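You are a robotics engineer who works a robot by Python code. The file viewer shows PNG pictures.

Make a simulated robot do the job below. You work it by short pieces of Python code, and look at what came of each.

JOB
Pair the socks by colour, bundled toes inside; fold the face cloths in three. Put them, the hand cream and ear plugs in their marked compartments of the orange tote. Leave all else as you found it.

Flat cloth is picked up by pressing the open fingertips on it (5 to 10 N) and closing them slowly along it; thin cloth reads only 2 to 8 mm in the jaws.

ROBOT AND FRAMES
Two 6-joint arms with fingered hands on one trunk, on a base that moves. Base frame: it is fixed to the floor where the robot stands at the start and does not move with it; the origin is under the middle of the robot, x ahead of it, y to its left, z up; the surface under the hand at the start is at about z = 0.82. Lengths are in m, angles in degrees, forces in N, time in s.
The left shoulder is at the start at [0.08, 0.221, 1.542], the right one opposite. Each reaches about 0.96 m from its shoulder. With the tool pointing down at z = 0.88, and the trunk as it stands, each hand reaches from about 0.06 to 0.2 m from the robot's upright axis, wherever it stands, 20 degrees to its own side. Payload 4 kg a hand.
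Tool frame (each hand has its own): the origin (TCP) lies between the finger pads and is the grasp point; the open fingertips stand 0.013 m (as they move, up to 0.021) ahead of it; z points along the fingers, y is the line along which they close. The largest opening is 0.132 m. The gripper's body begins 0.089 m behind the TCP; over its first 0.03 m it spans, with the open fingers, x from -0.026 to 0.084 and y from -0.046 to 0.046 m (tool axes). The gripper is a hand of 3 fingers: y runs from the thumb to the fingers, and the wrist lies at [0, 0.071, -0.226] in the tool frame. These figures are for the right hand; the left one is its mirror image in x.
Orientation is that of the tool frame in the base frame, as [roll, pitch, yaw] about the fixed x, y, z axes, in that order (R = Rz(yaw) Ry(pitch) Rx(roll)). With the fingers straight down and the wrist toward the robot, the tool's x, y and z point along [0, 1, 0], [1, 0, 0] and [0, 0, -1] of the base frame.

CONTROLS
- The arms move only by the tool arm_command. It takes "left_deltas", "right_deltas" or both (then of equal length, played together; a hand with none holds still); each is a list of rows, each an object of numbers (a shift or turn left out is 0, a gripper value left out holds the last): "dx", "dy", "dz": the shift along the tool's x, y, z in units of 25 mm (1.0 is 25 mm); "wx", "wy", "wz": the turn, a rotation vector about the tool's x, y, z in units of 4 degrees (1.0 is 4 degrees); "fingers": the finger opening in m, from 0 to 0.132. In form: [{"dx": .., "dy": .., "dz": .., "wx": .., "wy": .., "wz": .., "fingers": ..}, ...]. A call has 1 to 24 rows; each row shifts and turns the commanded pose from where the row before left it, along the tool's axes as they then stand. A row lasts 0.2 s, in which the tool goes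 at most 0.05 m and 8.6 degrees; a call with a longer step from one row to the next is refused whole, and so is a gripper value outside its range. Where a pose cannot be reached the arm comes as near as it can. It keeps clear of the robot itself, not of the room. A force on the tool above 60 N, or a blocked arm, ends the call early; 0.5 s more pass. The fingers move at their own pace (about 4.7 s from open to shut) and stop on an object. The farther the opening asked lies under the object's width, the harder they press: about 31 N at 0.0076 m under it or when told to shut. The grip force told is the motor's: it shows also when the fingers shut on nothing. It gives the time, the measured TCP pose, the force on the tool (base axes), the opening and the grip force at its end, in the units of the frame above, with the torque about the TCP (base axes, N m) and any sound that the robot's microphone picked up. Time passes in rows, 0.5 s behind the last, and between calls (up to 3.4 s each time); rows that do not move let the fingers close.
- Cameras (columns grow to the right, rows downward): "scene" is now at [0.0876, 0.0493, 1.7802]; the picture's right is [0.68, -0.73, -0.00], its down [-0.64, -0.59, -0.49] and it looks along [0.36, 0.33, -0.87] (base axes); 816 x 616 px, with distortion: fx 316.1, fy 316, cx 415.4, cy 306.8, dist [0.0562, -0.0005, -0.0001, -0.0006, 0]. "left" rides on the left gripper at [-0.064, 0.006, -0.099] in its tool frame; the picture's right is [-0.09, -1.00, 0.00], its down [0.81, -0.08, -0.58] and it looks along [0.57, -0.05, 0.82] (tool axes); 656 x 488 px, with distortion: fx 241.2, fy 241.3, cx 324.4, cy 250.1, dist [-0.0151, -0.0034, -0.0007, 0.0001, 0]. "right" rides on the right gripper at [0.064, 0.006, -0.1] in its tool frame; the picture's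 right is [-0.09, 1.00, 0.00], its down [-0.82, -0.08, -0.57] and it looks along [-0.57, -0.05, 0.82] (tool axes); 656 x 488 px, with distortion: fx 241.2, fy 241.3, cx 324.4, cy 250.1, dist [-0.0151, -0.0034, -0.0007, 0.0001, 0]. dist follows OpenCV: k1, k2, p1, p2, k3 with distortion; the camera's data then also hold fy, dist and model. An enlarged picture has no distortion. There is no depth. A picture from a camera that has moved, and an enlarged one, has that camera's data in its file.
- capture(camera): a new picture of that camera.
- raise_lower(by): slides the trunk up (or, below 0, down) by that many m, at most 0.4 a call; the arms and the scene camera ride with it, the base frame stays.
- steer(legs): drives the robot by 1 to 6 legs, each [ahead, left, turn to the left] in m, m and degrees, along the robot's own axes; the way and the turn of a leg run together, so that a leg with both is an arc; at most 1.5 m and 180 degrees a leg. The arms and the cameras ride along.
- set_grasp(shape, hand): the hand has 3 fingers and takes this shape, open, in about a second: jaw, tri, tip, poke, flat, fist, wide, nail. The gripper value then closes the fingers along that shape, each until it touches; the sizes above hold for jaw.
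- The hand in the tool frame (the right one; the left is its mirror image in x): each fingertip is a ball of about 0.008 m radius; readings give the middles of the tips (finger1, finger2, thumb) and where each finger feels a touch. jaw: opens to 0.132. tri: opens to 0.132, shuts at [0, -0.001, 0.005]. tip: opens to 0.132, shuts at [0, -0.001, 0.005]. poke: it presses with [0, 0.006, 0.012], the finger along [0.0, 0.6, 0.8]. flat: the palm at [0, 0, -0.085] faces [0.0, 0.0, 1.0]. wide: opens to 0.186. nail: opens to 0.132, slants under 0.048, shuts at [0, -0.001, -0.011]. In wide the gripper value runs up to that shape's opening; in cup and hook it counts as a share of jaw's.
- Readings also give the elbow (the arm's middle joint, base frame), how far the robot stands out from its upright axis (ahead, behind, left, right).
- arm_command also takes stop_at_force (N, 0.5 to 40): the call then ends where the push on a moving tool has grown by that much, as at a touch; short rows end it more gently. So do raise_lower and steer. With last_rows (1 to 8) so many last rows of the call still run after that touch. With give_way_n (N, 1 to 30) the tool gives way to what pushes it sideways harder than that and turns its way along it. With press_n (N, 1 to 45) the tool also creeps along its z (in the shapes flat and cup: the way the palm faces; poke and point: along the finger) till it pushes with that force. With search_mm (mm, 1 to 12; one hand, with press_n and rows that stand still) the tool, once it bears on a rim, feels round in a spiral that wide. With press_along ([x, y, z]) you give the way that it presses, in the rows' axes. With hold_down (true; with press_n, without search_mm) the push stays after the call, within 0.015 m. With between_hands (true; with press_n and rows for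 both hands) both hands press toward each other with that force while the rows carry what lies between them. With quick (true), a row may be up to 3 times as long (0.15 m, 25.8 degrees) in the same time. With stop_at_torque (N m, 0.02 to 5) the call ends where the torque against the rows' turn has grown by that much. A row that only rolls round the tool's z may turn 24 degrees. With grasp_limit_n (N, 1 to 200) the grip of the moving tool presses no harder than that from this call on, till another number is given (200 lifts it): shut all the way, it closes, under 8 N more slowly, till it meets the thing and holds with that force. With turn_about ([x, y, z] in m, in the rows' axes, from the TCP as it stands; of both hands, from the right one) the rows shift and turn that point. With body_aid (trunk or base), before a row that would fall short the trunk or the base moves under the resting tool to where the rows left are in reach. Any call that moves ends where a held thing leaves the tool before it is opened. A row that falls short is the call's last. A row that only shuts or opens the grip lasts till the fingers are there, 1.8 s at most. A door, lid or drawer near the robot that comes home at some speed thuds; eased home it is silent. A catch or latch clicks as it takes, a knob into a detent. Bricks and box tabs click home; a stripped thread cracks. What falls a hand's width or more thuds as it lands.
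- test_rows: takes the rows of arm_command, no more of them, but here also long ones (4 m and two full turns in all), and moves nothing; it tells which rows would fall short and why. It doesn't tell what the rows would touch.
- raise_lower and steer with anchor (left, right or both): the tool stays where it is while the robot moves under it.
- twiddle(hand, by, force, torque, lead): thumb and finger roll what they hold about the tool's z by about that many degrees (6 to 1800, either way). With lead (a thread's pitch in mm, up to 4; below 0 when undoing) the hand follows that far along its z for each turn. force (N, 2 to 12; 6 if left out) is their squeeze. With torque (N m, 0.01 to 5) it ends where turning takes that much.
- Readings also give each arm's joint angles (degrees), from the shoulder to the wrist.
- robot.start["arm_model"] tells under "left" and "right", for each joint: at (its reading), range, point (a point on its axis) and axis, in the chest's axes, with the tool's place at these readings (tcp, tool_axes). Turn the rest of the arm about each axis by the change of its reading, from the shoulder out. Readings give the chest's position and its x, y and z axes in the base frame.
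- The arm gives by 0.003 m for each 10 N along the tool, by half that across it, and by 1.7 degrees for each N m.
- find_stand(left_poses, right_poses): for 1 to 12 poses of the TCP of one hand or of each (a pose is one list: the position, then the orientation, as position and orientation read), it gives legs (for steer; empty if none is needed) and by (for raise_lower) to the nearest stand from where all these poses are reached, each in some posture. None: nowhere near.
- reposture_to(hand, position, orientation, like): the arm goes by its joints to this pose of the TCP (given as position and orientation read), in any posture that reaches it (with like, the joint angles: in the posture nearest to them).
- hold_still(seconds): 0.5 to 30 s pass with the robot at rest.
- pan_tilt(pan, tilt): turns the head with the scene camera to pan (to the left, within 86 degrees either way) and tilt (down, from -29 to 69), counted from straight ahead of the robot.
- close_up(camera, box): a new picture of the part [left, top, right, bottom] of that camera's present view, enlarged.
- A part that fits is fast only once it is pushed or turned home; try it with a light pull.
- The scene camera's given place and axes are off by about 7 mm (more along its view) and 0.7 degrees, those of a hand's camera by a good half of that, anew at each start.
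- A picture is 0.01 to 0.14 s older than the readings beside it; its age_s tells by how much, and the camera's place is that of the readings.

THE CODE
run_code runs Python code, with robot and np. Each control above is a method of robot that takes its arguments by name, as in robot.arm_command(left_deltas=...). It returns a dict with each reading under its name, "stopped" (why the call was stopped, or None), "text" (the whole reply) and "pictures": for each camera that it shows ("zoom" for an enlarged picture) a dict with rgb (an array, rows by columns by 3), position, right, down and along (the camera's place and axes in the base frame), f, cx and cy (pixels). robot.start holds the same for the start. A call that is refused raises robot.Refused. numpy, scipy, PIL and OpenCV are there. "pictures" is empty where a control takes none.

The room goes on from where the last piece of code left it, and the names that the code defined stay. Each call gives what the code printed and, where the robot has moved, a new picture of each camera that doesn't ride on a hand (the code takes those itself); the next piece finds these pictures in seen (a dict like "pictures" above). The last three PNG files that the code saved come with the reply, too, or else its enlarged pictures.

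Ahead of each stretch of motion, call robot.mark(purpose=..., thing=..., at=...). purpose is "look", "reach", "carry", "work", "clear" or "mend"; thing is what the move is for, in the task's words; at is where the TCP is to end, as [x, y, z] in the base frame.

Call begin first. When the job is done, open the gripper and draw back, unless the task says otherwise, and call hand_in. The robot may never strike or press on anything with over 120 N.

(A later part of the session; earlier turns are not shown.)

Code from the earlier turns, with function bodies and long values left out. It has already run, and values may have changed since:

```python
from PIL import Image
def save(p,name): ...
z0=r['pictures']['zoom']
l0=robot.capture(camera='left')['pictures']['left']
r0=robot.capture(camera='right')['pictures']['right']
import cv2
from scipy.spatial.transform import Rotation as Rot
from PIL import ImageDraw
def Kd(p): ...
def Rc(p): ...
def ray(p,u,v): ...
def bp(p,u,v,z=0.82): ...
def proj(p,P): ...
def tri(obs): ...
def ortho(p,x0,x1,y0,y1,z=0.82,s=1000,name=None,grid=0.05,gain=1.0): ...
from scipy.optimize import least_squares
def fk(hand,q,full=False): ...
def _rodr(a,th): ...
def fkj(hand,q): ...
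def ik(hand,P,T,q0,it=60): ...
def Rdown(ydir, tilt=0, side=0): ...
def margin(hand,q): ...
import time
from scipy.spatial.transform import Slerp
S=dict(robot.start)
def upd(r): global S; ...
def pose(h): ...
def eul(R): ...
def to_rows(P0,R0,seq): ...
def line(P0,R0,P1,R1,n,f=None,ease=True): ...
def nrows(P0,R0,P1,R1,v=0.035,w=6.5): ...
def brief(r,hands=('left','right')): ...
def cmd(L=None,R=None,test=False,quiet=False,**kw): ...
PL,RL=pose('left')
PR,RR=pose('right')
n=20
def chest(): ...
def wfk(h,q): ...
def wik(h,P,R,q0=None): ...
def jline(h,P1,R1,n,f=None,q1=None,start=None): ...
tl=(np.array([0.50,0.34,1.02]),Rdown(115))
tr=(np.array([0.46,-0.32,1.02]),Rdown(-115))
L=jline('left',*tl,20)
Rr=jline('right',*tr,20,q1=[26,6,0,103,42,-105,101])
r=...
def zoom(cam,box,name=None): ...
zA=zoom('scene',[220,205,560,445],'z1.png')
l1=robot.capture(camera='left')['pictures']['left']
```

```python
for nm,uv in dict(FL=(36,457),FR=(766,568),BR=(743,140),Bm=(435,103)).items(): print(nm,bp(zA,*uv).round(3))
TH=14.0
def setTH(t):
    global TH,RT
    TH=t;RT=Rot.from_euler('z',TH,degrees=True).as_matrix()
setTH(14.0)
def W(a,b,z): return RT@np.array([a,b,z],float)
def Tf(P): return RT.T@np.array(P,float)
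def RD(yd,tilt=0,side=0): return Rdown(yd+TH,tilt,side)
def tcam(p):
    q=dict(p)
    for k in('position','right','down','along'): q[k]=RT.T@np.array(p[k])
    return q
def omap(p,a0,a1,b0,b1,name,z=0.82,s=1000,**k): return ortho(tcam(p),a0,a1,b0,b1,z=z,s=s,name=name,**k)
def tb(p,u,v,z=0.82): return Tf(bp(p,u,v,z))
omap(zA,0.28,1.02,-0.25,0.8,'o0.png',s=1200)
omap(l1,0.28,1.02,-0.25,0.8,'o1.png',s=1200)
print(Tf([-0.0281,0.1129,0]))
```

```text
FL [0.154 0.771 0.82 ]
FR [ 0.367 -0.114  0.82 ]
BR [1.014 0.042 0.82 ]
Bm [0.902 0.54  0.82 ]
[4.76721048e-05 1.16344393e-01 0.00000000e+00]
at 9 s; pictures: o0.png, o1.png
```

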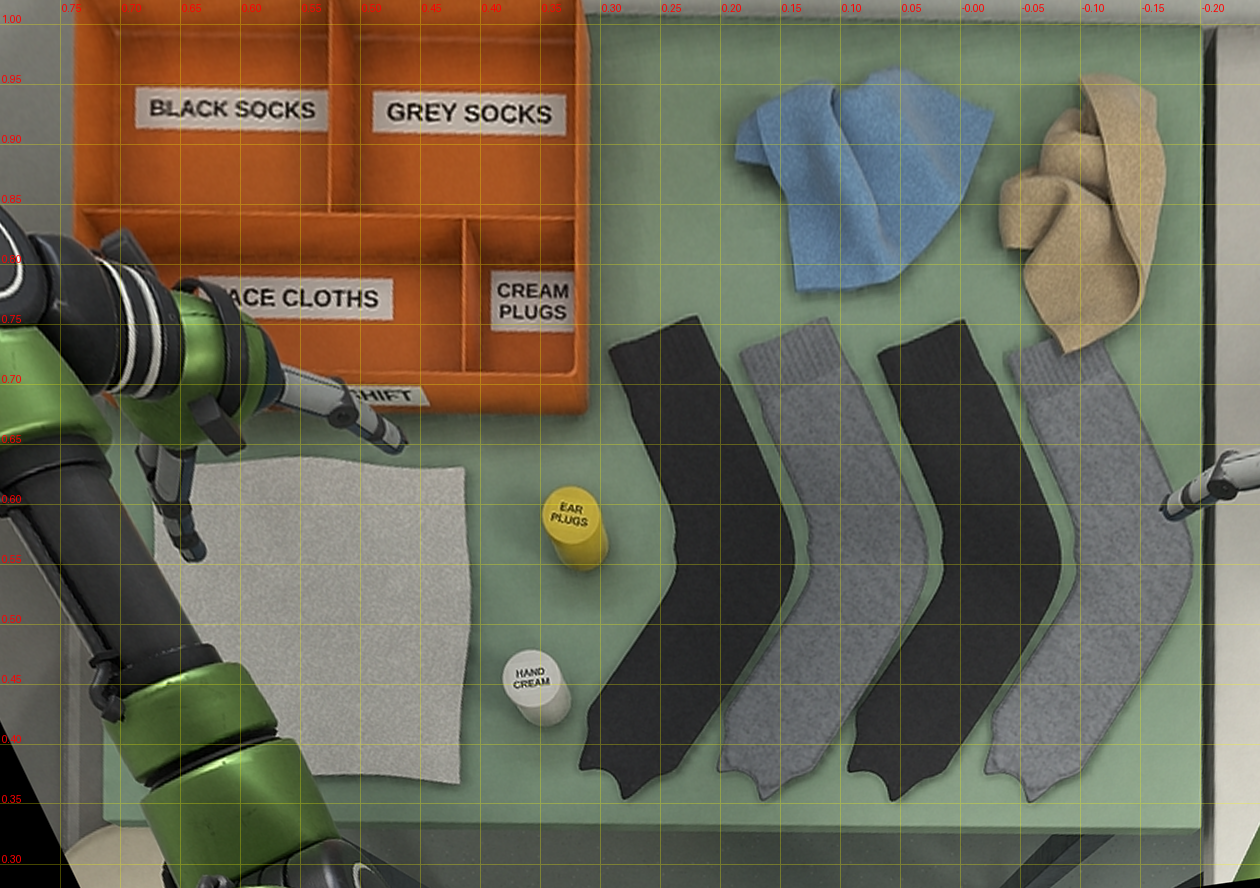

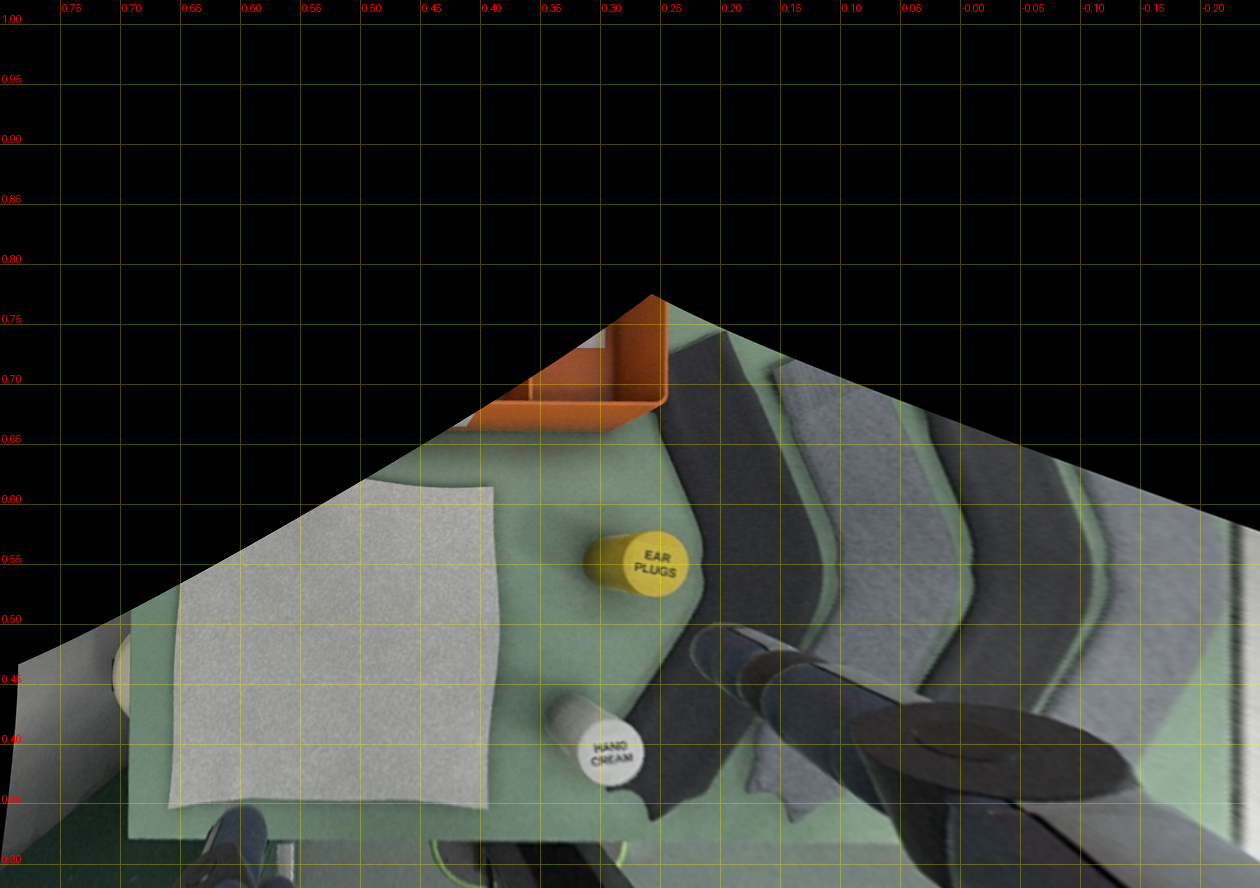

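```python
def tips(h):
    P,R=pose(h);return P+np.array(S[h+'_fingertips'])@R.T
def draw(p,pts,name,rad=0.008,col=(255,0,0)):
    I=Image.fromarray(p['rgb']).copy();D=ImageDraw.Draw(I)
    for X in pts:
        u,v=proj(p,X)[0];r=p['f']*rad/((X-p['position'])@p['along'])
        D.ellipse([u-r,v-r,u+r,v+r],outline=col)
    I.save(name);return I
sc=seen['scene']
print(proj(sc,tips('left')),proj(sc,tips('right')))
zL=zoom('scene',[265,275,365,350]);draw(zL,tips('left'),'z1.png')
zR=zoom('scene',[510,315,610,390]);draw(zR,tips('right'),'z2.png')
r1=robot.capture(camera='right')['pictures']['right'];draw(r1,tips('right'),'z3.png')
print(proj(zL,tips('left')),proj(zR,tips('right')),zL['f'],zR['f'])
```

```text
[[289.99902441 322.39002876]
 [290.45265147 330.07664189]
 [344.85103595 312.72322137]] [[596.3566433  376.926007  ]
 [593.47731596 385.01552747]
 [536.42117562 349.74085241]]
[[204.39275484 386.12159543]
 [208.16583668 448.41645442]
 [645.21522698 308.02654924]] [[696.45190658 498.93295367]
 [673.13221265 564.05793696]
 [223.98579996 283.60548983]] 2585.4 2596.1
at 9 s; pictures: z1.png, z2.png, z3.png
```

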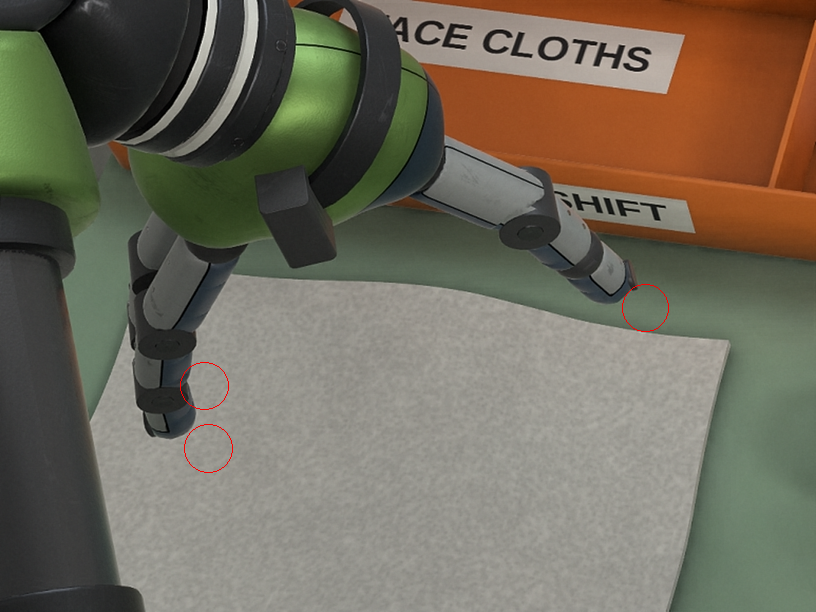

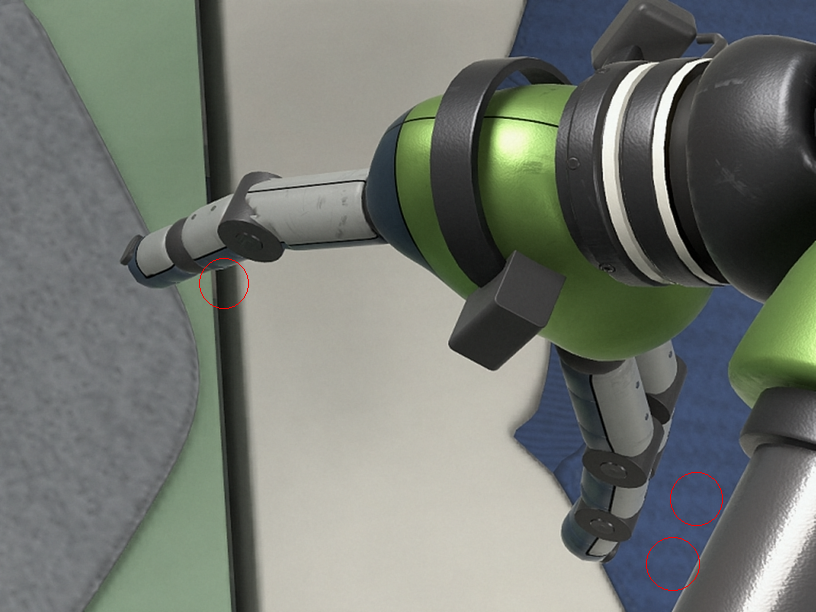

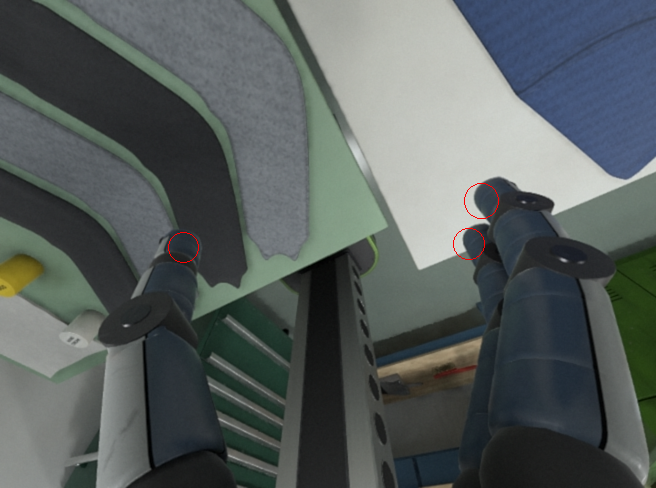

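```python
zS=[zoom('scene',b) for b in ([230,290,400,418],[350,280,550,430])]
def gray_o(p,a0,a1,b0,b1,z,s=1000):
    return np.array(ortho(tcam(p),a0,a1,b0,b1,z=z,s=s,grid=0).convert('L'),np.float32)
def match(pa,pb,pts,z=0.823,hw=0.022,sr=0.04,th=0.75):
    out=[]
    for a,b in pts:
        A=gray_o(pa,a-hw,a+hw,b-hw,b+hw,z);B=gray_o(pb,a-hw-sr,a+hw+sr,b-hw-sr,b+hw+sr,z)
        if A.min()<1 or A.std()<4: continue
        m=cv2.matchTemplate(B,A,cv2.TM_CCOEFF_NORMED);i,j=np.unravel_index(m.argmax(),m.shape)
        if m.max()<th: continue
        da=sr-i/1000;db=sr-j/1000
        out.append(((a,b),round(float(m.max()),2),(round(da,3),round(db,3)),proj(pa,W(a,b,z))[0],proj(pb,W(a+da,b+db,z))[0]))
    return out
feat=[(0.368,0.417),(0.63,0.413),(0.335,0.714),(0.36,0.28),(0.378,0.31),(0.36,0.165),(0.378,0.195),(0.36,0.058),(0.378,0.09),(0.36,-0.056),(0.378,-0.025),(0.33,-0.2),(0.755,0.22),(0.726,0.18),(0.555,0.145),(0.555,0.035),(0.555,-0.08),(0.555,-0.19),(0.55,0.236),(0.677,0.315)]
M={}
for nm,pb in(('l1',l1),('r1',r1),('l0',l0),('r0',r0)):
    M[nm]=match(zA,pb,feat+[(0.752,0.0),(0.725,0.068),(0.753,0.11),(0.727,0.29),(0.78,0.137),(0.925,-0.026)])
    print(nm)
    for m in M[nm]:print('  ',m[:3])
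omap(r1,0.28,1.02,-0.25,0.8,'o1.png',s=1200)
```

```text
l1
   ((0.368, 0.417), 0.94, (np.float64(-0.019), np.float64(-0.022)))
   ((0.63, 0.413), 0.97, (np.float64(-0.015), np.float64(-0.022)))
   ((0.36, 0.28), 0.97, (np.float64(-0.014), np.float64(-0.02)))
   ((0.378, 0.31), 0.81, (np.float64(-0.002), np.float64(0.034)))
   ((0.36, 0.165), 0.82, (np.float64(-0.013), np.float64(-0.02)))
   ((0.378, 0.195), 0.78, (np.float64(-0.014), np.float64(-0.021)))
   ((0.36, 0.058), 0.82, (np.float64(-0.008), np.float64(0.025)))
   ((0.378, 0.09), 0.77, (np.float64(-0.013), np.float64(0.016)))
   ((0.33, -0.2), 0.91, (np.float64(0.001), np.float64(-0.019)))
   ((0.555, 0.145), 0.97, (np.float64(-0.012), np.float64(-0.019)))
   ((0.555, 0.035), 0.82, (np.float64(-0.012), np.float64(-0.02)))
   ((0.555, -0.08), 0.94, (np.float64(-0.012), np.float64(-0.021)))
   ((0.555, -0.19), 0.92, (np.float64(0.001), np.float64(-0.017)))
   ((0.55, 0.236), 0.94, (np.float64(-0.014), np.float64(-0.02)))
   ((0.677, 0.315), 0.88, (np.float64(-0.018), np.float64(-0.017)))
r1
   ((0.378, 0.31), 0.77, (np.float64(-0.037), np.float64(0.04)))
   ((0.36, 0.058), 0.98, (np.float64(-0.008), np.float64(-0.023)))
   ((0.378, 0.09), 0.96, (np.float64(-0.008), np.float64(-0.022)))
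   ((0.36, -0.056), 0.89, (np.float64(-0.007), np.float64(-0.026)))
   ((0.378, -0.025), 0.87, (np.float64(-0.007), np.float64(-0.025)))
   ((0.33, -0.2), 0.96, (np.float64(-0.002), np.float64(-0.031)))
   ((0.555, 0.145), 0.95, (np.float64(-0.005), np.float64(-0.019)))
   ((0.555, 0.035), 0.85, (np.float64(-0.005), np.float64(-0.022)))
   ((0.555, -0.08), 0.98, (np.float64(-0.003), np.float64(-0.025)))
   ((0.555, -0.19), 0.95, (np.float64(-0.002), np.float64(-0.029)))
   ((0.55, 0.236), 0.98, (np.float64(-0.007), np.float64(-0.017)))
l0
   ((0.755, 0.22), 0.99, (np.float64(-0.004), np.float64(-0.017)))
   ((0.726, 0.18), 0.81, (np.float64(0.003), np.float64(-0.014)))
   ((0.555, 0.145), 0.81, (np.float64(0.021), np.float64(-0.015)))
   ((0.55, 0.236), 0.99, (np.float64(-0.005), np.float64(-0.017)))
   ((0.752, 0.0), 0.98, (np.float64(-0.002), np.float64(-0.02)))
   ((0.725, 0.068), 0.97, (np.float64(-0.002), np.float64(-0.017)))
   ((0.753, 0.11), 0.91, (np.float64(-0.001), np.float64(-0.017)))
   ((0.727, 0.29), 0.89, (np.float64(-0.005), np.float64(-0.019)))
   ((0.78, 0.137), 0.86, (np.float64(-0.003), np.float64(-0.015)))
   ((0.925, -0.026), 0.85, (np.float64(0.002), np.float64(-0.02)))
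r0
   ((0.36, 0.165), 0.85, (np.float64(-0.01), np.float64(-0.016)))
   ((0.36, 0.058), 0.98, (np.float64(-0.008), np.float64(-0.019)))
   ((0.378, 0.09), 0.98, (np.float64(-0.008), np.float64(-0.017)))
   ((0.33, -0.2), 0.93, (np.float64(-0.001), np.float64(-0.024)))
   ((0.555, 0.035), 0.92, (np.float64(-0.003), np.float64(-0.018)))
   ((0.555, -0.08), 0.98, (np.float64(-0.001), np.float64(-0.02)))
   ((0.555, -0.19), 0.95, (np.float64(0.0), np.float64(-0.022)))
   ((0.752, 0.0), 0.99, (np.float64(0.003), np.float64(-0.017)))
at 9 s; pictures: o1.png
```

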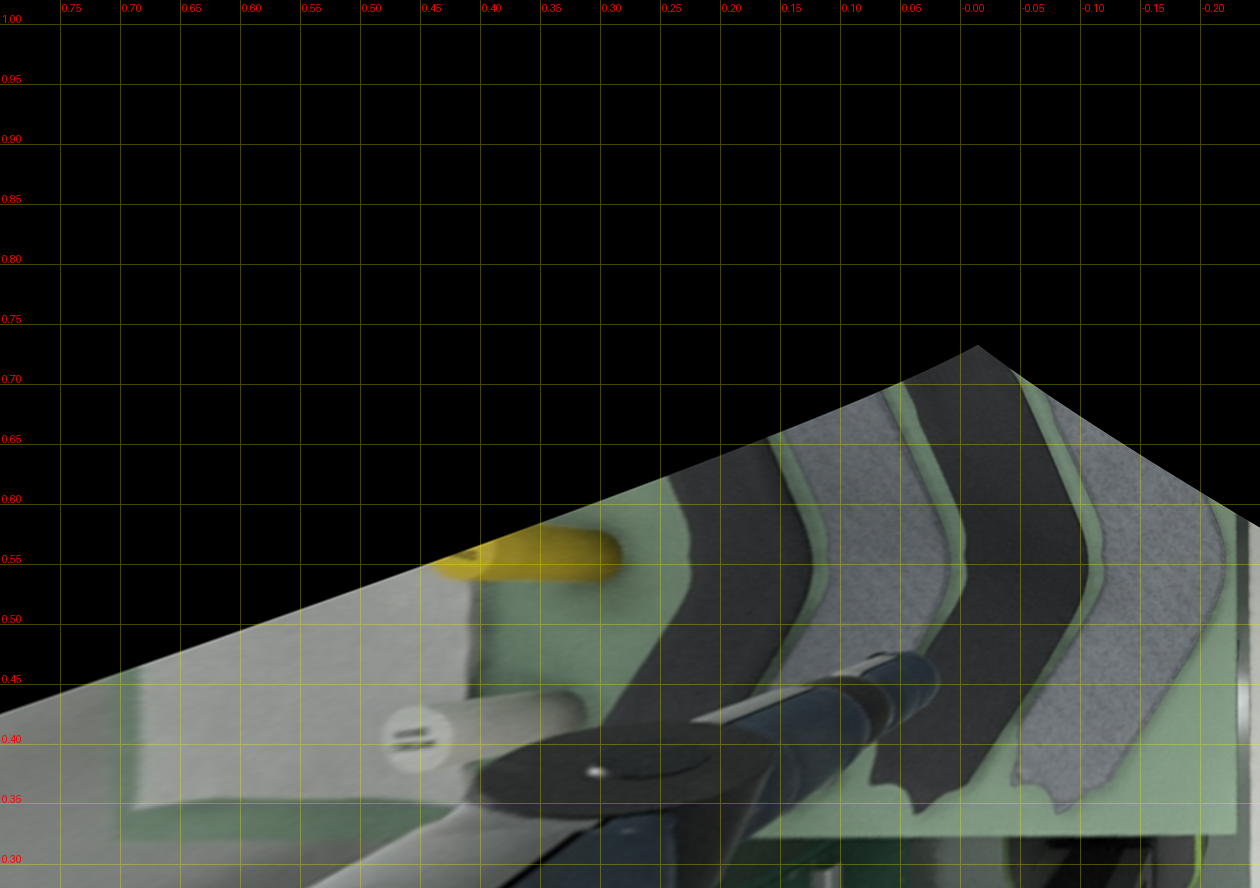

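```python
CAL={c:np.zeros(6) for c in('scene','left','right')}
def corr(p,x):
    q=dict(p);R=Rc(p).T
    q['position']=np.array(p['position'])+R@x[:3]
    R2=R@Rot.from_rotvec(x[3:]).as_matrix()
    q['right'],q['down'],q['along']=R2.T
    return q
def shift(p,o):
    q=dict(p);Rz=Rot.from_euler('z',o[2]).as_matrix()
    q['position']=Rz@np.array(p['position'])+np.r_[o[:2],0]
    for k in('right','down','along'):q[k]=Rz@np.array(p[k])
    return q
good={'l1':[0,1,2,4,5,9,10,11,13],'r1':list(range(1,11)),'l0':[0,3,4,5,6,7,8,9],'r0':list(range(8))}
pics={'l1':(l1,'left'),'r1':(r1,'right'),'l0':(l0,'left'),'r0':(r0,'right')}
tL=tips('left');tR=tips('right')
tipobs=[(zL,'scene',tL[2],(606,279)),(zL,'scene',tL[1],(170,413)),(zR,'scene',tR[2],(152,262)),(zR,'scene',tR[1],(590,534)),
 (r1,'right',tR[2],(181,248)),(r1,'right',tR[0],(495,197)),(r1,'right',tR[1],(483,243)),
 (l1,'left',tL[2],(465,258)),(l1,'left',tL[0],(165,212)),(l1,'left',tL[1],(178,253))]
def res(x):
    c={'scene':x[:6],'left':x[6:12],'right':x[12:18]};z=x[18];out=[]
    A=corr(zA,c['scene'])
    for nm,(p,cn) in pics.items():
        q=corr(p,c[cn])
        if nm[1]=='0': q=shift(q,x[19:22])
        for i in good[nm]:
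            m=M[nm][i];out+=list((bp(A,*m[3],z)-bp(q,*m[4],z))[:2]/0.001)
    for p,cn,X,uv in tipobs:
        q=corr(p,c[cn]);out+=list(np.cross(X-q['position'],ray(q,*uv))/0.0012)
    out+=list(x[:3]/0.006)+list(x[3:6]/0.01)
    for k in(6,12): out+=list(x[k:k+3]/0.003)+list(x[k+3:k+6]/0.005)
    out+=[(z-0.823)/0.006]+list(x[19:21]/0.003)+[x[21]/0.004]
    return np.array(out)
x0=np.zeros(22);x0[18]=0.823
so=least_squares(res,x0,loss='soft_l1',x_scale=0.01)
x=so.x;print(np.round(x,4),np.sqrt(np.mean(res(x)**2)));print(np.round(res(x),1))
CAL={'scene':x[:6],'left':x[6:12],'right':x[12:18]}
def cap(cam,name=None):
    p=corr(robot.capture(camera=cam)['pictures'][cam],CAL[cam])
    if name:save(p,name)
    return p
def czoom(cam,box,name=None): return corr(zoom(cam,box,name),CAL[cam])
def look(a0,a1,b0,b1,name=None,cam='scene',z=0.82,raw=None,s=None,**k):
    p=cap(cam)
    uv=proj(p,[W(a,b,zz) for a in(a0,a1) for b in(b0,b1) for zz in (z,z+0.03)]);H,Wd=p['rgb'].shape[:2]
    uv=np.clip(uv,0,[Wd,H])
    q=czoom(cam,[uv[:,0].min(),uv[:,1].min(),uv[:,0].max(),uv[:,1].max()],raw)
    if name: omap(q,a0,a1,b0,b1,name,z=z,s=s or int(1000/max(a1-a0,(b1-b0)/1.2)),**k)
    return q
zK=look(0.30,0.80,-0.25,0.36,'o0.png',z=0.825,gain=1.4)
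```

```text
[ 1.40e-03  3.40e-03 -1.06e-02 -6.10e-03  1.58e-02 -8.20e-03  9.00e-04
 -5.70e-03 -8.00e-04 -3.70e-03  3.10e-03  3.50e-03 -2.30e-03 -8.00e-04
  5.80e-03 -9.70e-03  1.00e-03  7.40e-03  8.22e-01 -3.30e-03  1.00e-04
 -9.00e-04] 0.8860387963351197
[ 2.8  2.  -0.1  0.9 -0.5 -0.6 -0.6 -0.4 -0.   0.7 -0.5 -1.6  0.1 -0.2
  0.8  1.3  0.5 -0.5  0.3 -0.7  0.2 -0.9  0.2 -0.1  0.1 -0.2 -4.1 -0.
 -0.8 -0.1  0.5  0.7  0.1  0.3  0.4  0.8  0.  -0.2 -0.   0.4  0.3  0.1
  0.4  1.4 -0.2 -0.8 -1.5 -0.6 -0.4  2.3  0.8 -1.8 -0.3  0.6  0.   0.9
  0.1  0.7  0.2 -0.3 -2.2 -0.9  0.4  0.2  0.3 -0.4  1.  -0.3 -0.9 -0.8
 -0.5  0.3 -0.1 -0.4 -0.2 -0.2  0.9  1.4  0.3 -0.1 -0.1 -0.   0.   0.1
  0.1 -0.1  0.3 -0.1 -0.8  0.7  0.3 -0.5 -0.3  0.3  0.1  0.6 -0.  -0.1
  0.1  0.1  0.2  0.6 -1.8 -0.6  1.6 -0.8  0.3 -1.9 -0.3 -0.7  0.6  0.7
 -0.8 -0.3  1.9 -1.9  0.2  1.5 -0.2 -1.1  0.  -0.2]
at 9 s; pictures: o0.png
```

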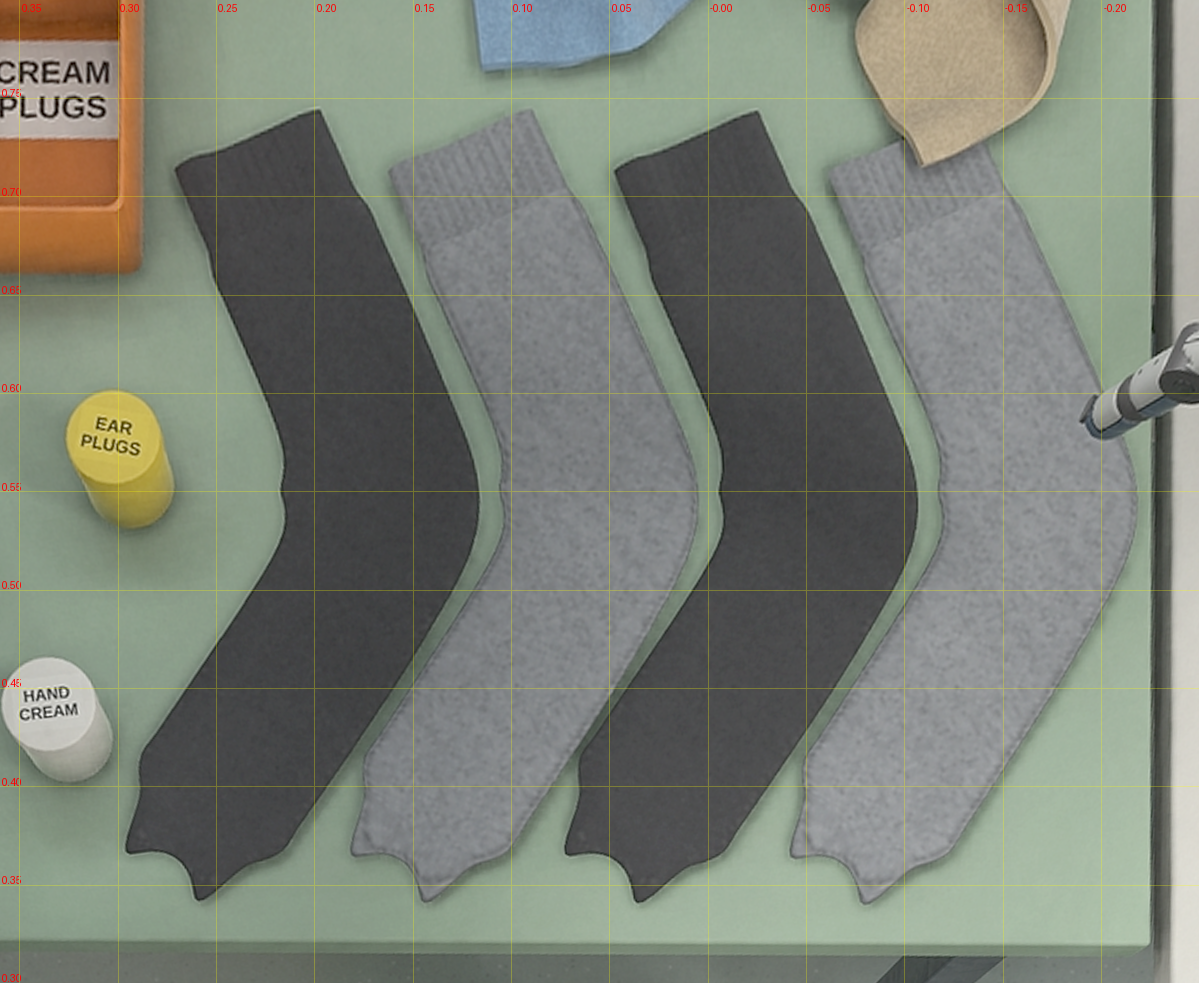

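```python
cA=corr(zA,CAL['scene']);cl1=corr(l1,CAL['left']);cl0=corr(shift(l0,x[19:22]),CAL['left']);cr1=corr(r1,CAL['right']);cz0=corr(shift(z0,x[19:22]),CAL['scene'])
def ttri(obs):
    X,e=tri(obs);return Tf(X).round(4),np.round(e,4)
print('plugs top',ttri([(cA,375,318),(cl1,474,193)]))
print('cream top',ttri([(cA,330,406),(cl1,379,263),(cr1,72,339)]))
print('tote FR top',ttri([(cA,396,254),(cl1,572,95)]))
zT=czoom('scene',[280,215,415,316],'z1.png')
zU=czoom('scene',[280,380,560,520],'z2.png')
def stand_ik(h,P,R,st,seedsL=([20,20,0,80,40,-90,100],[0,30,0,60,10,-60,160],[0,30,0,60,-10,-60,-160],[-30,30,0,60,10,-80,100])):
    # P,R in table frame; st=(a,b,chest z)
    best=(-99,None)
    for sd in seedsL:
        q,e=ik(h,np.array(P)-np.array([st[0]+0.004,st[1],st[2]]),R,sd,40)
        if e<1e-3 and margin(h,q)>best[0]:best=(round(margin(h,q)),np.round(q))
    return best
tests=[('left',(0.405,0.019,0.84),Rdown(149)),('left',(0.405,0.243,0.84),Rdown(149)),('left',(0.405,0.15,0.97),Rdown(149)),('left',(0.405,-0.095,0.84),Rdown(149)),
('right',(0.687,-0.006,0.84),Rdown(-158)),('right',(0.687,0.218,0.84),Rdown(-158)),('right',(0.687,-0.115,0.84),Rdown(-158)),('right',(0.72,0.23,0.84),Rdown(-158)),('right',(0.5,0.19,0.87),Rdown(180)),('left',(0.6,0.19,0.86),Rdown(180)),('left',(0.37,0.255,0.84),Rdown(149)),
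('left',(0.895,0.59,0.86),Rdown(100,0,-20)),('left',(0.895,0.39,0.86),Rdown(100,0,-20))]
for st in [(0,0.116,1.44),(0.06,0.116,1.48),(0.10,0.116,1.54),(0.13,0.13,1.50),(0.13,0.13,1.40)]:
    print(st,[stand_ik(h,P,R,st)[0] for h,P,R in tests])
print(Rdown(100,0,-20)[:,2])
```

```text
plugs top (array([0.5565, 0.2945, 0.8682]), array([0., 0.]))
cream top (array([0.4266, 0.326 , 0.8712]), array([0.0013, 0.0012, 0.0013]))
tote FR top (array([0.667 , 0.2866, 0.8605]), array([0.0018, 0.0018]))
(0, 0.116, 1.44) [10, 14, -99, 22, 11, -99, 26, -99, 35, 13, 16, -99, -99]
(0.06, 0.116, 1.48) [21, 13, -99, 32, 11, 8, 27, -99, 43, 17, 15, -99, -99]
(0.1, 0.116, 1.54) [33, 12, 5, 40, 12, 18, 32, -99, 53, 24, 13, -99, -99]
(0.13, 0.13, 1.5) [36, -99, 13, 35, 11, 11, 30, 11, 47, 25, -99, -99, -99]
(0.13, 0.13, 1.4) [28, -99, 3, 35, 7, 7, 23, 6, 33, 19, -99, -99, 44]
[ 0.33682409  0.05939117 -0.93969262]
at 9 s; pictures: z1.png, z2.png
```

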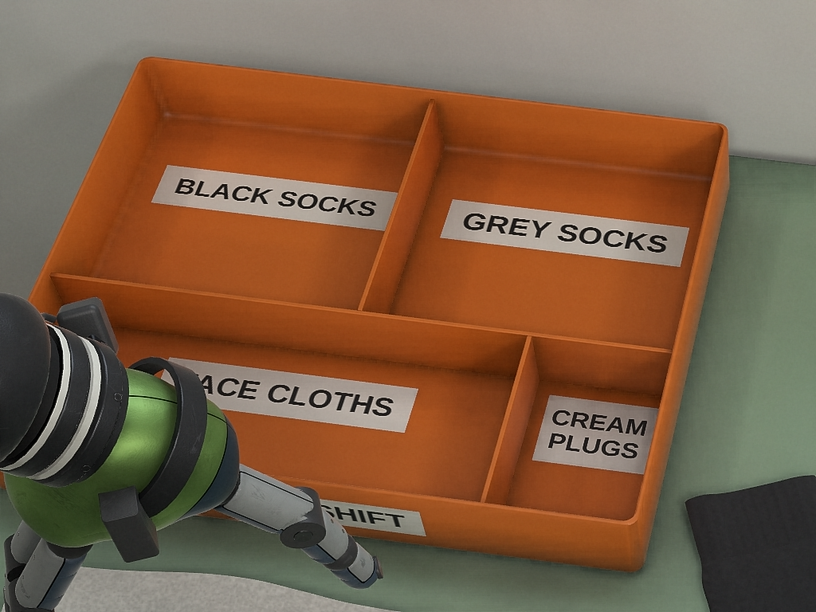

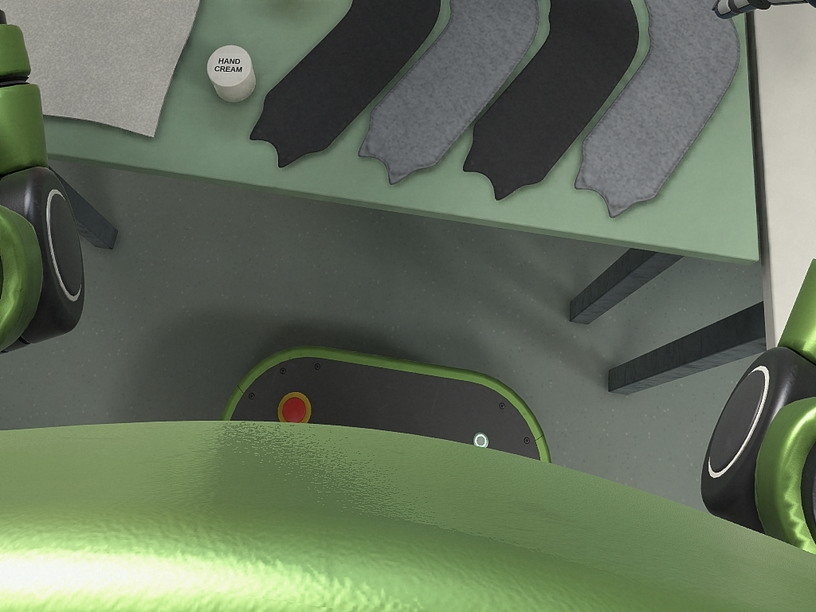

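```python
for nm,uv,z in [('leg R',(572,320),0),('leg R2',(610,390),0),('leg L',(113,248),0),('base f',(400,357),0.25),('base l',(225,415),0.25),('base r',(549,458),0.25),('base f',(400,357),0.35),('base l',(225,415),0.35),('base r',(549,458),0.35)]:
    print(nm,tb(zU,*uv,z).round(3))
print('FR bottom',tb(zT,641,572,0.82))
for z in (0.86,0.87):
  for nm,uv in dict(FR=(637,524),BR=(727,123),BL=(143,57),ML=(52,275),MR=(672,351),divB=(432,101),divM=(360,310),cM=(529,337),cF=(482,503)).items(): print(z,nm,tb(zT,*uv,z).round(3))
# rim corner by triangulation with start pictures
print(ttri([(zT,637,524),(cl1,571,94)]),ttri([(zT,727,123),(cz0,412,117)]),ttri([(zT,727,123),(cl0,269,323)]))
print('floor',tb(zT,443,150,0.823),tb(zT,165,116,0.823),tb(zT,540,381,0.823))
```

```text
leg R [ 0.36  -0.188  0.   ]
leg R2 [ 0.259 -0.256  0.   ]
leg L [0.363 0.644 0.   ]
base f [0.237 0.107 0.25 ]
base l [0.128 0.346 0.25 ]
base r [ 0.139 -0.119  0.25 ]
base f [0.228 0.108 0.35 ]
base l [0.126 0.331 0.35 ]
base r [ 0.137 -0.103  0.35 ]
FR bottom [0.66423409 0.28867277 0.82      ]
0.86 FR [0.672 0.29  0.86 ]
0.86 BR [0.988 0.29  0.86 ]
0.86 BL [0.987 0.685 0.86 ]
0.86 ML [0.798 0.681 0.86 ]
0.86 MR [0.797 0.292 0.86 ]
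0.86 divB [0.977 0.485 0.86 ]
0.86 divM [0.8   0.486 0.86 ]
0.86 cM [0.795 0.38  0.86 ]
0.86 cF [0.673 0.381 0.86 ]
0.87 FR [0.666 0.288 0.87 ]
0.87 BR [0.978 0.288 0.87 ]
0.87 BL [0.977 0.679 0.87 ]
0.87 ML [0.79  0.675 0.87 ]
0.87 MR [0.79 0.29 0.87]
0.87 divB [0.968 0.481 0.87 ]
0.87 divM [0.792 0.482 0.87 ]
0.87 cM [0.787 0.377 0.87 ]
0.87 cF [0.667 0.378 0.87 ]
(array([0.6684, 0.2894, 0.864 ]), array([0.0011, 0.0011])) (array([0.9537, 0.2835, 0.8932]), array([0.0018, 0.0018])) (array([0.9694, 0.2862, 0.879 ]), array([0.0003, 0.0003]))
floor [0.96928166 0.48129024 0.823     ] [0.97068273 0.67486354 0.823     ] [0.78967546 0.37588747 0.823     ]
at 9 s; pictures: none, as the robot has not moved
```

```python
def chain(h,poses,st,q=None,show=True):
    q=np.array(S[h+'_joint angles'] if q is None else q,float);out=[]
    for P,R in poses:
        q,e=ik(h,np.array(P)-np.array([st[0]+0.004,st[1],st[2]]),R,q,80)
        out.append((round(margin(h,q)),round(e,3)))
        if show:print('  ',h,np.round(P,3),np.round(q),round(e,4))
    return out
for st in [(0.10,0.116,1.54),(0.10,0.116,1.50),(0.08,0.116,1.49)]:
    print(st)
    chain('left',[((0.405,0.019,0.84),Rdown(149)),((0.405,0.13,0.96),Rdown(149)),((0.405,0.243,0.84),Rdown(149)),((0.405,-0.095,0.84),Rdown(149)),((0.37,0.255,0.84),Rdown(149)),((0.48,0.22,0.94),Rdown(165)),((0.6,0.19,0.86),Rdown(180)),((0.6,0.19,0.86),Rdown(170))],st)
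    chain('right',[((0.687,-0.006,0.84),Rdown(-158)),((0.687,0.1,0.96),Rdown(-158)),((0.687,0.218,0.84),Rdown(-158)),((0.687,-0.115,0.84),Rdown(-158)),((0.72,0.23,0.84),Rdown(-158)),((0.62,0.21,0.94),Rdown(-170)),((0.5,0.19,0.87),Rdown(180))],st)
```

```text
(0.1, 0.116, 1.54)
   left [0.405 0.019 0.84 ] [-60.  -3.   0.  86. -24. -49. 172.] 0.2617
   left [0.405 0.13  0.96 ] [-46. -21.   0. 120. -11. -60. 172.] 0.1372
   left [0.405 0.243 0.84 ] [-19. -29.   0. 103.  13. -36. 160.] 0.0
   left [ 0.405 -0.095  0.84 ] [-68.  16.   0.  64. -30. -50. 172.] 0.3228
   left [0.37  0.255 0.84 ] [-19. -34.   0. 106.  14. -34. 159.] 0.0001
   left [0.48 0.22 0.94] [-23. -19.   0. 115.  -6. -56. 172.] 0.0954
   left [0.6  0.19 0.86] [-23.   3.   0.  81. -19. -48. 172.] 0.2147
   left [0.6  0.19 0.86] [-21.   1.   0.  82. -10. -44. 172.] 0.129
   right [ 0.687 -0.006  0.84 ] [ -9.  14.   0.  62.  13. -38. 160.] 0.0002
   right [0.687 0.1   0.96 ] [-22.  15.   0.  81.  -0. -56. 172.] 0.0446
   right [0.687 0.218 0.84 ] [-34.  38.   0.  25. -19. -24. 172.] 0.191
   right [ 0.687 -0.115  0.84 ] [  5.  13.   0.  63.  25. -42. 140.] 0.0001
   right [0.72 0.23 0.84] [-33.  49.   0.   3. -25. -13. 172.] 0.1857
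   right [0.62 0.21 0.94] [ -57.  124.    0.    2. -105.  -81.  172.] 1.1541
   right [0.5  0.19 0.87] [-63. 124.   0.   2. -84. -66. 172.] 1.1631
(0.1, 0.116, 1.5)
   left [0.405 0.019 0.84 ] [-60.  -5.   0.  94. -22. -55. 172.] 0.2423
   left [0.405 0.13  0.96 ] [-46. -21.   0. 126. -10. -67. 172.] 0.1293
   left [0.405 0.243 0.84 ] [-19. -30.   0. 111.  12. -42. 162.] 0.0
   left [ 0.405 -0.095  0.84 ] [-68.  13.   0.  74. -27. -56. 172.] 0.296
   left [0.37  0.255 0.84 ] [-19. -36.   0. 114.  12. -39. 161.] 0.0
   left [0.48 0.22 0.94] [-23. -19.   0. 121.  -6. -62. 172.] 0.091
   left [0.6  0.19 0.86] [-23.   2.   0.  89. -18. -55. 172.] 0.199
   left [0.6  0.19 0.86] [-21.   0.   0.  90.  -9. -51. 172.] 0.1206
   right [ 0.687 -0.006  0.84 ] [ -9.  11.   0.  72.  11. -45. 162.] 0.0001
   right [0.687 0.1   0.96 ] [-22.  15.   0.  87.  -0. -63. 172.] 0.0445
   right [0.687 0.218 0.84 ] [-34.  30.   0.  46. -13. -37. 172.] 0.1515
   right [ 0.687 -0.115  0.84 ] [  5.  11.   0.  73.  22. -49. 144.] 0.0
   right [0.72 0.23 0.84] [-33.  42.   0.  23. -16. -27. 172.] 0.1692
   right [0.62 0.21 0.94] [-39.  18.   0.  82. -20. -65. 172.] 0.2201
   right [0.5  0.19 0.87] [-50.   8.   0.  86. -32. -69. 172.] 0.343
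(0.08, 0.116, 1.49)
   left [0.405 0.019 0.84 ] [-57.  -4.   0.  94. -20. -55. 172.] 0.2203
   left [0.405 0.13  0.96 ] [-43. -18.   0. 126.  -8. -68. 172.] 0.1088
   left [0.405 0.243 0.84 ] [-17. -28.   0. 111.  13. -45. 160.] 0.0001
   left [ 0.405 -0.095  0.84 ] [-65.  13.   0.  74. -26. -56. 172.] 0.2778
   left [0.37  0.255 0.84 ] [-17. -34.   0. 114.  14. -43. 159.] 0.0
   left [0.48 0.22 0.94] [-21. -16.   0. 120.  -4. -65. 172.] 0.08
   left [0.6  0.19 0.86] [-22.   4.   0.  88. -17. -55. 172.] 0.1896
   left [0.6  0.19 0.86] [-20.   3.   0.  89.  -8. -52. 172.] 0.1122
   right [ 0.687 -0.006  0.84 ] [ -9.  15.   0.  70.  12. -46. 162.] 0.0
   right [0.687 0.1   0.96 ] [-21.  18.   0.  84.   1. -63. 172.] 0.0393
   right [0.687 0.218 0.84 ] [-33.  33.   0.  42. -12. -36. 172.] 0.1425
   right [ 0.687 -0.115  0.84 ] [  4.  14.   0.  71.  22. -50. 145.] 0.0
   right [0.72 0.23 0.84] [-32.  47.   0.  17. -15. -25. 172.] 0.1722
   right [0.62 0.21 0.94] [-38.  21.   0.  79. -19. -65. 172.] 0.2111
   right [0.5  0.19 0.87] [-48.   9.   0.  86. -30. -69. 172.] 0.3291
at 9 s; pictures: none, as the robot has not moved
```

```python
def sik(h,P,R,st,it=25):
    # natural-branch IK; st=(a,b,heading rel. table,chest z); P,R in table frame
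    Rz=_rodr([0,0,1],np.radians(st[2]))
    p=Rz.T@(np.array(P,float)-np.array([st[0],st[1],st[3]]))-np.array([0.004,0,0]);r=Rz.T@R
    sg=1 if h=='left' else -1
    w=p+r@np.array([0,0.071,-0.226]);d=w-np.array([0.074,sg*0.221,0])
    az=np.degrees(np.arctan2(d[1],d[0]));rel=(sg*(np.degrees(np.arctan2(r[1,1],r[0,1]))-az)+60)%360-60
    if rel>180: return -50,None
    q,e=ik(h,p,r,[sg*az,15,0,75,40*np.sin(np.radians(rel)),-85-25*np.cos(np.radians(rel)),min(rel,170)],it)
    return (margin(h,q) if e<1.5e-3 else -min(49,e*300)),q
def ev(task,st): return min(sik(h,P,R,st)[0] for h,P,R in task)
def sock(db):
    return dict(toe=(0.405,0.243+db),cuff=(0.687,0.218+db))
TK={}
TK['carryB']=[('left',(0.41,0.016,0.84),Rdown(65)),('left',(0.41,0.24,0.84),Rdown(65)),('left',(0.41,0.2,0.95),Rdown(65)),('right',(0.68,-0.01,0.84),Rdown(-75)),('right',(0.68,0.215,0.84),Rdown(-75)),('right',(0.68,0.1,0.95),Rdown(-75))]
TK['carryG']=[('left',(0.41,-0.097,0.84),Rdown(65)),('left',(0.41,0.127,0.84),Rdown(65)),('right',(0.68,-0.12,0.84),Rdown(-75)),('right',(0.68,-0.05,0.95),Rdown(-75))]
for nm,db in(('B',0),('G',-0.111)):
    for h in('left','right'):
        TK['toe'+nm+h[0]]=[(h,(0.38,0.252+db,0.845),Rdown(-31)),(h,(0.48,0.22+db,0.95),Rdown(-15)),(h,(0.59,0.19+db,0.86),Rdown(0))]
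    TK['cuf'+nm+'l']=[('left',(0.705,0.225+db,0.845),Rdown(22)),('left',(0.62,0.2+db,0.94),Rdown(11,10)),('left',(0.51,0.19+db,0.87),Rdown(0,10))]
    TK['cuf'+nm+'r']=[('right',(0.705,0.225+db,0.845),Rdown(-158)),('right',(0.51,0.19+db,0.87),Rdown(-170))]
t0=time.time()
print(list(TK))
for a in(0.10,0.18):
  for b in(0.116,0.2,0.3):
    for ch in(1.48,1.54,1.58):
        st=(a,b,0,ch);print(st,[int(ev(TK[k],st)) for k in TK])
print(time.time()-t0)
```

```text
['carryB', 'carryG', 'toeBl', 'toeBr', 'cufBl', 'cufBr', 'toeGl', 'toeGr', 'cufGl', 'cufGr']
(0.1, 0.116, 0, 1.48) [5, 6, -49, -15, -30, -50, -49, -37, -15, -50]
(0.1, 0.116, 0, 1.54) [-9, 13, -49, -1, -12, -50, -41, -18, -17, -50]
(0.1, 0.116, 0, 1.58) [-17, -5, -35, -9, -19, -50, -25, -6, -24, -50]
(0.1, 0.2, 0, 1.48) [10, 0, -49, -31, -19, -50, -49, -49, -15, -50]
(0.1, 0.2, 0, 1.54) [0, 0, -45, -14, -16, -50, -27, -33, -24, -50]
(0.1, 0.2, 0, 1.58) [-9, -9, -28, -2, -22, -50, -14, -19, -31, -50]
(0.1, 0.3, 0, 1.48) [3, -6, -49, -49, -14, -50, -26, -49, -26, 7]
(0.1, 0.3, 0, 1.54) [11, -19, -29, -31, -23, -50, -22, -48, -35, 9]
(0.1, 0.3, 0, 1.58) [-8, -28, -14, -17, -30, -50, -28, -31, -41, 11]
(0.18, 0.116, 0, 1.48) [12, 2, -49, -11, -37, -50, -49, -31, -21, -50]
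(0.18, 0.116, 0, 1.54) [20, 9, -49, 1, -15, -50, -40, -13, -2, -50]
(0.18, 0.116, 0, 1.58) [10, 14, -35, 7, -2, -50, -25, -2, -8, -50]
(0.18, 0.2, 0, 1.48) [7, -8, -49, -26, -25, -50, -48, -49, -8, -50]
(0.18, 0.2, 0, 1.54) [15, 3, -44, -9, -6, -50, -27, -28, -8, -50]
(0.18, 0.2, 0, 1.58) [20, 8, -28, 0, -6, -50, -14, -15, -16, -50]
(0.18, 0.3, 0, 1.48) [-1, -21, -49, -48, -9, -50, -28, -49, -11, 9]
(0.18, 0.3, 0, 1.54) [6, -12, -29, -26, -7, -50, -10, -47, -21, 12]
(0.18, 0.3, 0, 1.58) [12, -22, -15, -13, -15, -50, -16, -30, -27, 14]
1.4453654289245605
at 9 s; pictures: none, as the robot has not moved
```

```python
zc1=czoom('right',[240,230,440,488],'z1.png');zc2=czoom('left',[230,230,430,488],'z2.png')
def bearing(p,u,v):
    w=Tf(ray(p,u,v));o=Tf(p['position']);return o,w
import itertools
Lp=[(l,bearing(cl1,*uv)) for l,uv in dict(a=(275,400),b=(290,400),c=(310,400),d=(347,400),e=(358,400)).items()]
Rp=[(l,bearing(cr1,*uv)) for l,uv in dict(a=(288,400),b=(300,400),c=(343,400),d=(362,400),e=(385,400)).items()]
for (la,(o1,w1)),(lb,(o2,w2)) in itertools.product(Lp,Rp):
    t=np.linalg.solve(np.stack([w1[:2],-w2[:2]],1),(o2-o1)[:2]);print(la,lb,(o1+t[0]*w1).round(3),end=' | ')
print()
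for nm,db in(('B',0),('G',-0.111)):
    TK['toe'+nm+'r']=[('right',(0.375,0.255+db,0.845),Rdown(-31,8)),('right',(0.48,0.22+db,0.94),Rdown(-20,15)),('right',(0.59,0.19+db,0.86),Rdown(-8,10))]
    TK['cuf'+nm+'r']=[('right',(0.705,0.225+db,0.845),Rdown(-158)),('right',(0.62,0.2+db,0.94),Rdown(-165,-15)),('right',(0.51,0.19+db,0.87),Rdown(-172,-25))]
ks=['carryB','carryG','toeBr','toeGr']
for a in(0.13,0.16,0.19):
  for b in(0.08,0.116):
    for ch in(1.54,1.58):
        st=(a,b,0,ch);print(st,[[int(sik(h,P,R,st)[0]) for h,P,R in TK[k]] for k in ks])
for a in(0.11,0.19):
  for b in(0.37,0.42):
    for ch in(1.48,1.54):
        st=(a,b,0,ch);print(st,[[int(sik(h,P,R,st)[0]) for h,P,R in TK[k]] for k in ['cufBr','cufGr']])
```

```text
a a [-0.097  0.254  0.832] | a b [-0.138  0.24   0.815] | a c [-0.31   0.178  0.74 ] | a d [-0.403  0.145  0.699] | a e [-0.534  0.099  0.642] | b a [-0.062  0.226  0.839] | b b [-0.099  0.211  0.823] | b c [-0.249  0.148  0.755] | b d [-0.328  0.114  0.72 ] | b e [-0.439  0.068  0.67 ] | c a [-0.019  0.191  0.847] | c b [-0.049  0.175  0.833] | c c [-0.175  0.111  0.774] | c d [-0.24   0.078  0.744] | c e [-0.327  0.033  0.703] | d a [0.056 0.131 0.862] | d b [0.033 0.115 0.85 ] | d c [-0.057  0.051  0.805] | d d [-0.101  0.02   0.782] | d e [-0.159 -0.021  0.753] | e a [0.077 0.115 0.866] | e b [0.056 0.099 0.855] | e c [-0.026  0.036  0.813] | e d [-0.065  0.005  0.792] | e e [-0.117 -0.034  0.766] | 
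(0.13, 0.08, 0, 1.54) [[44, 18, 10, 34, -7, 27], [51, 33, 26, 14], [35, 12, 19], [28, 5, 10]]
(0.13, 0.08, 0, 1.58) [[50, 23, 15, 27, -15, 32], [51, 38, 28, 19], [42, 18, 23], [34, 11, 17]]
(0.13, 0.116, 0, 1.54) [[47, 23, 15, 31, -2, 23], [48, 37, 24, 11], [32, 9, 15], [26, 3, 7]]
(0.13, 0.116, 0, 1.58) [[53, 28, 20, 29, -11, 29], [48, 43, 25, 17], [39, 16, 25], [32, 10, 15]]
(0.16, 0.08, 0, 1.54) [[47, 19, 12, 32, 11, 26], [47, 36, 23, 13], [36, 12, 17], [31, 6, 9]]
(0.16, 0.08, 0, 1.58) [[52, 24, 17, 39, -9, 31], [47, 41, 31, 18], [40, 19, 26], [36, 12, 16]]
(0.16, 0.116, 0, 1.54) [[50, 25, 18, 29, 32, 22], [45, 40, 21, 10], [34, 10, 14], [29, 5, 6]]
(0.16, 0.116, 0, 1.58) [[54, 30, 23, 36, -5, 28], [45, 45, 29, 15], [40, 16, 22], [35, 11, 14]]
(0.19, 0.08, 0, 1.54) [[50, 20, 15, 30, 36, 25], [44, 40, 21, 12], [37, 13, 16], [33, 8, 8]]
(0.19, 0.08, 0, 1.58) [[54, 26, 20, 37, -5, 30], [44, 43, 28, 17], [37, 19, 24], [39, 14, 15]]
(0.19, 0.116, 0, 1.54) [[50, 27, 21, 27, 44, 22], [41, 44, 19, 9], [36, 11, 13], [32, 6, 6]]
(0.19, 0.116, 0, 1.58) [[50, 32, 26, 34, 22, 27], [41, 46, 26, 14], [39, 17, 21], [38, 12, 13]]
(0.11, 0.37, 0, 1.48) [[12, 7, -5], [29, 30, 36]]
(0.11, 0.37, 0, 1.54) [[16, 10, 1], [35, 37, 40]]
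(0.11, 0.42, 0, 1.48) [[20, 18, 34], [36, 37, 39]]
(0.11, 0.42, 0, 1.54) [[25, 23, 37], [43, 45, 44]]
(0.19, 0.37, 0, 1.48) [[10, 6, -50], [30, 26, 28]]
(0.19, 0.37, 0, 1.54) [[13, 9, -50], [35, 36, 31]]
(0.19, 0.42, 0, 1.48) [[19, 22, 22], [37, 28, 33]]
(0.19, 0.42, 0, 1.54) [[23, 28, 27], [44, 38, 37]]
at 9 s; pictures: z1.png, z2.png
```

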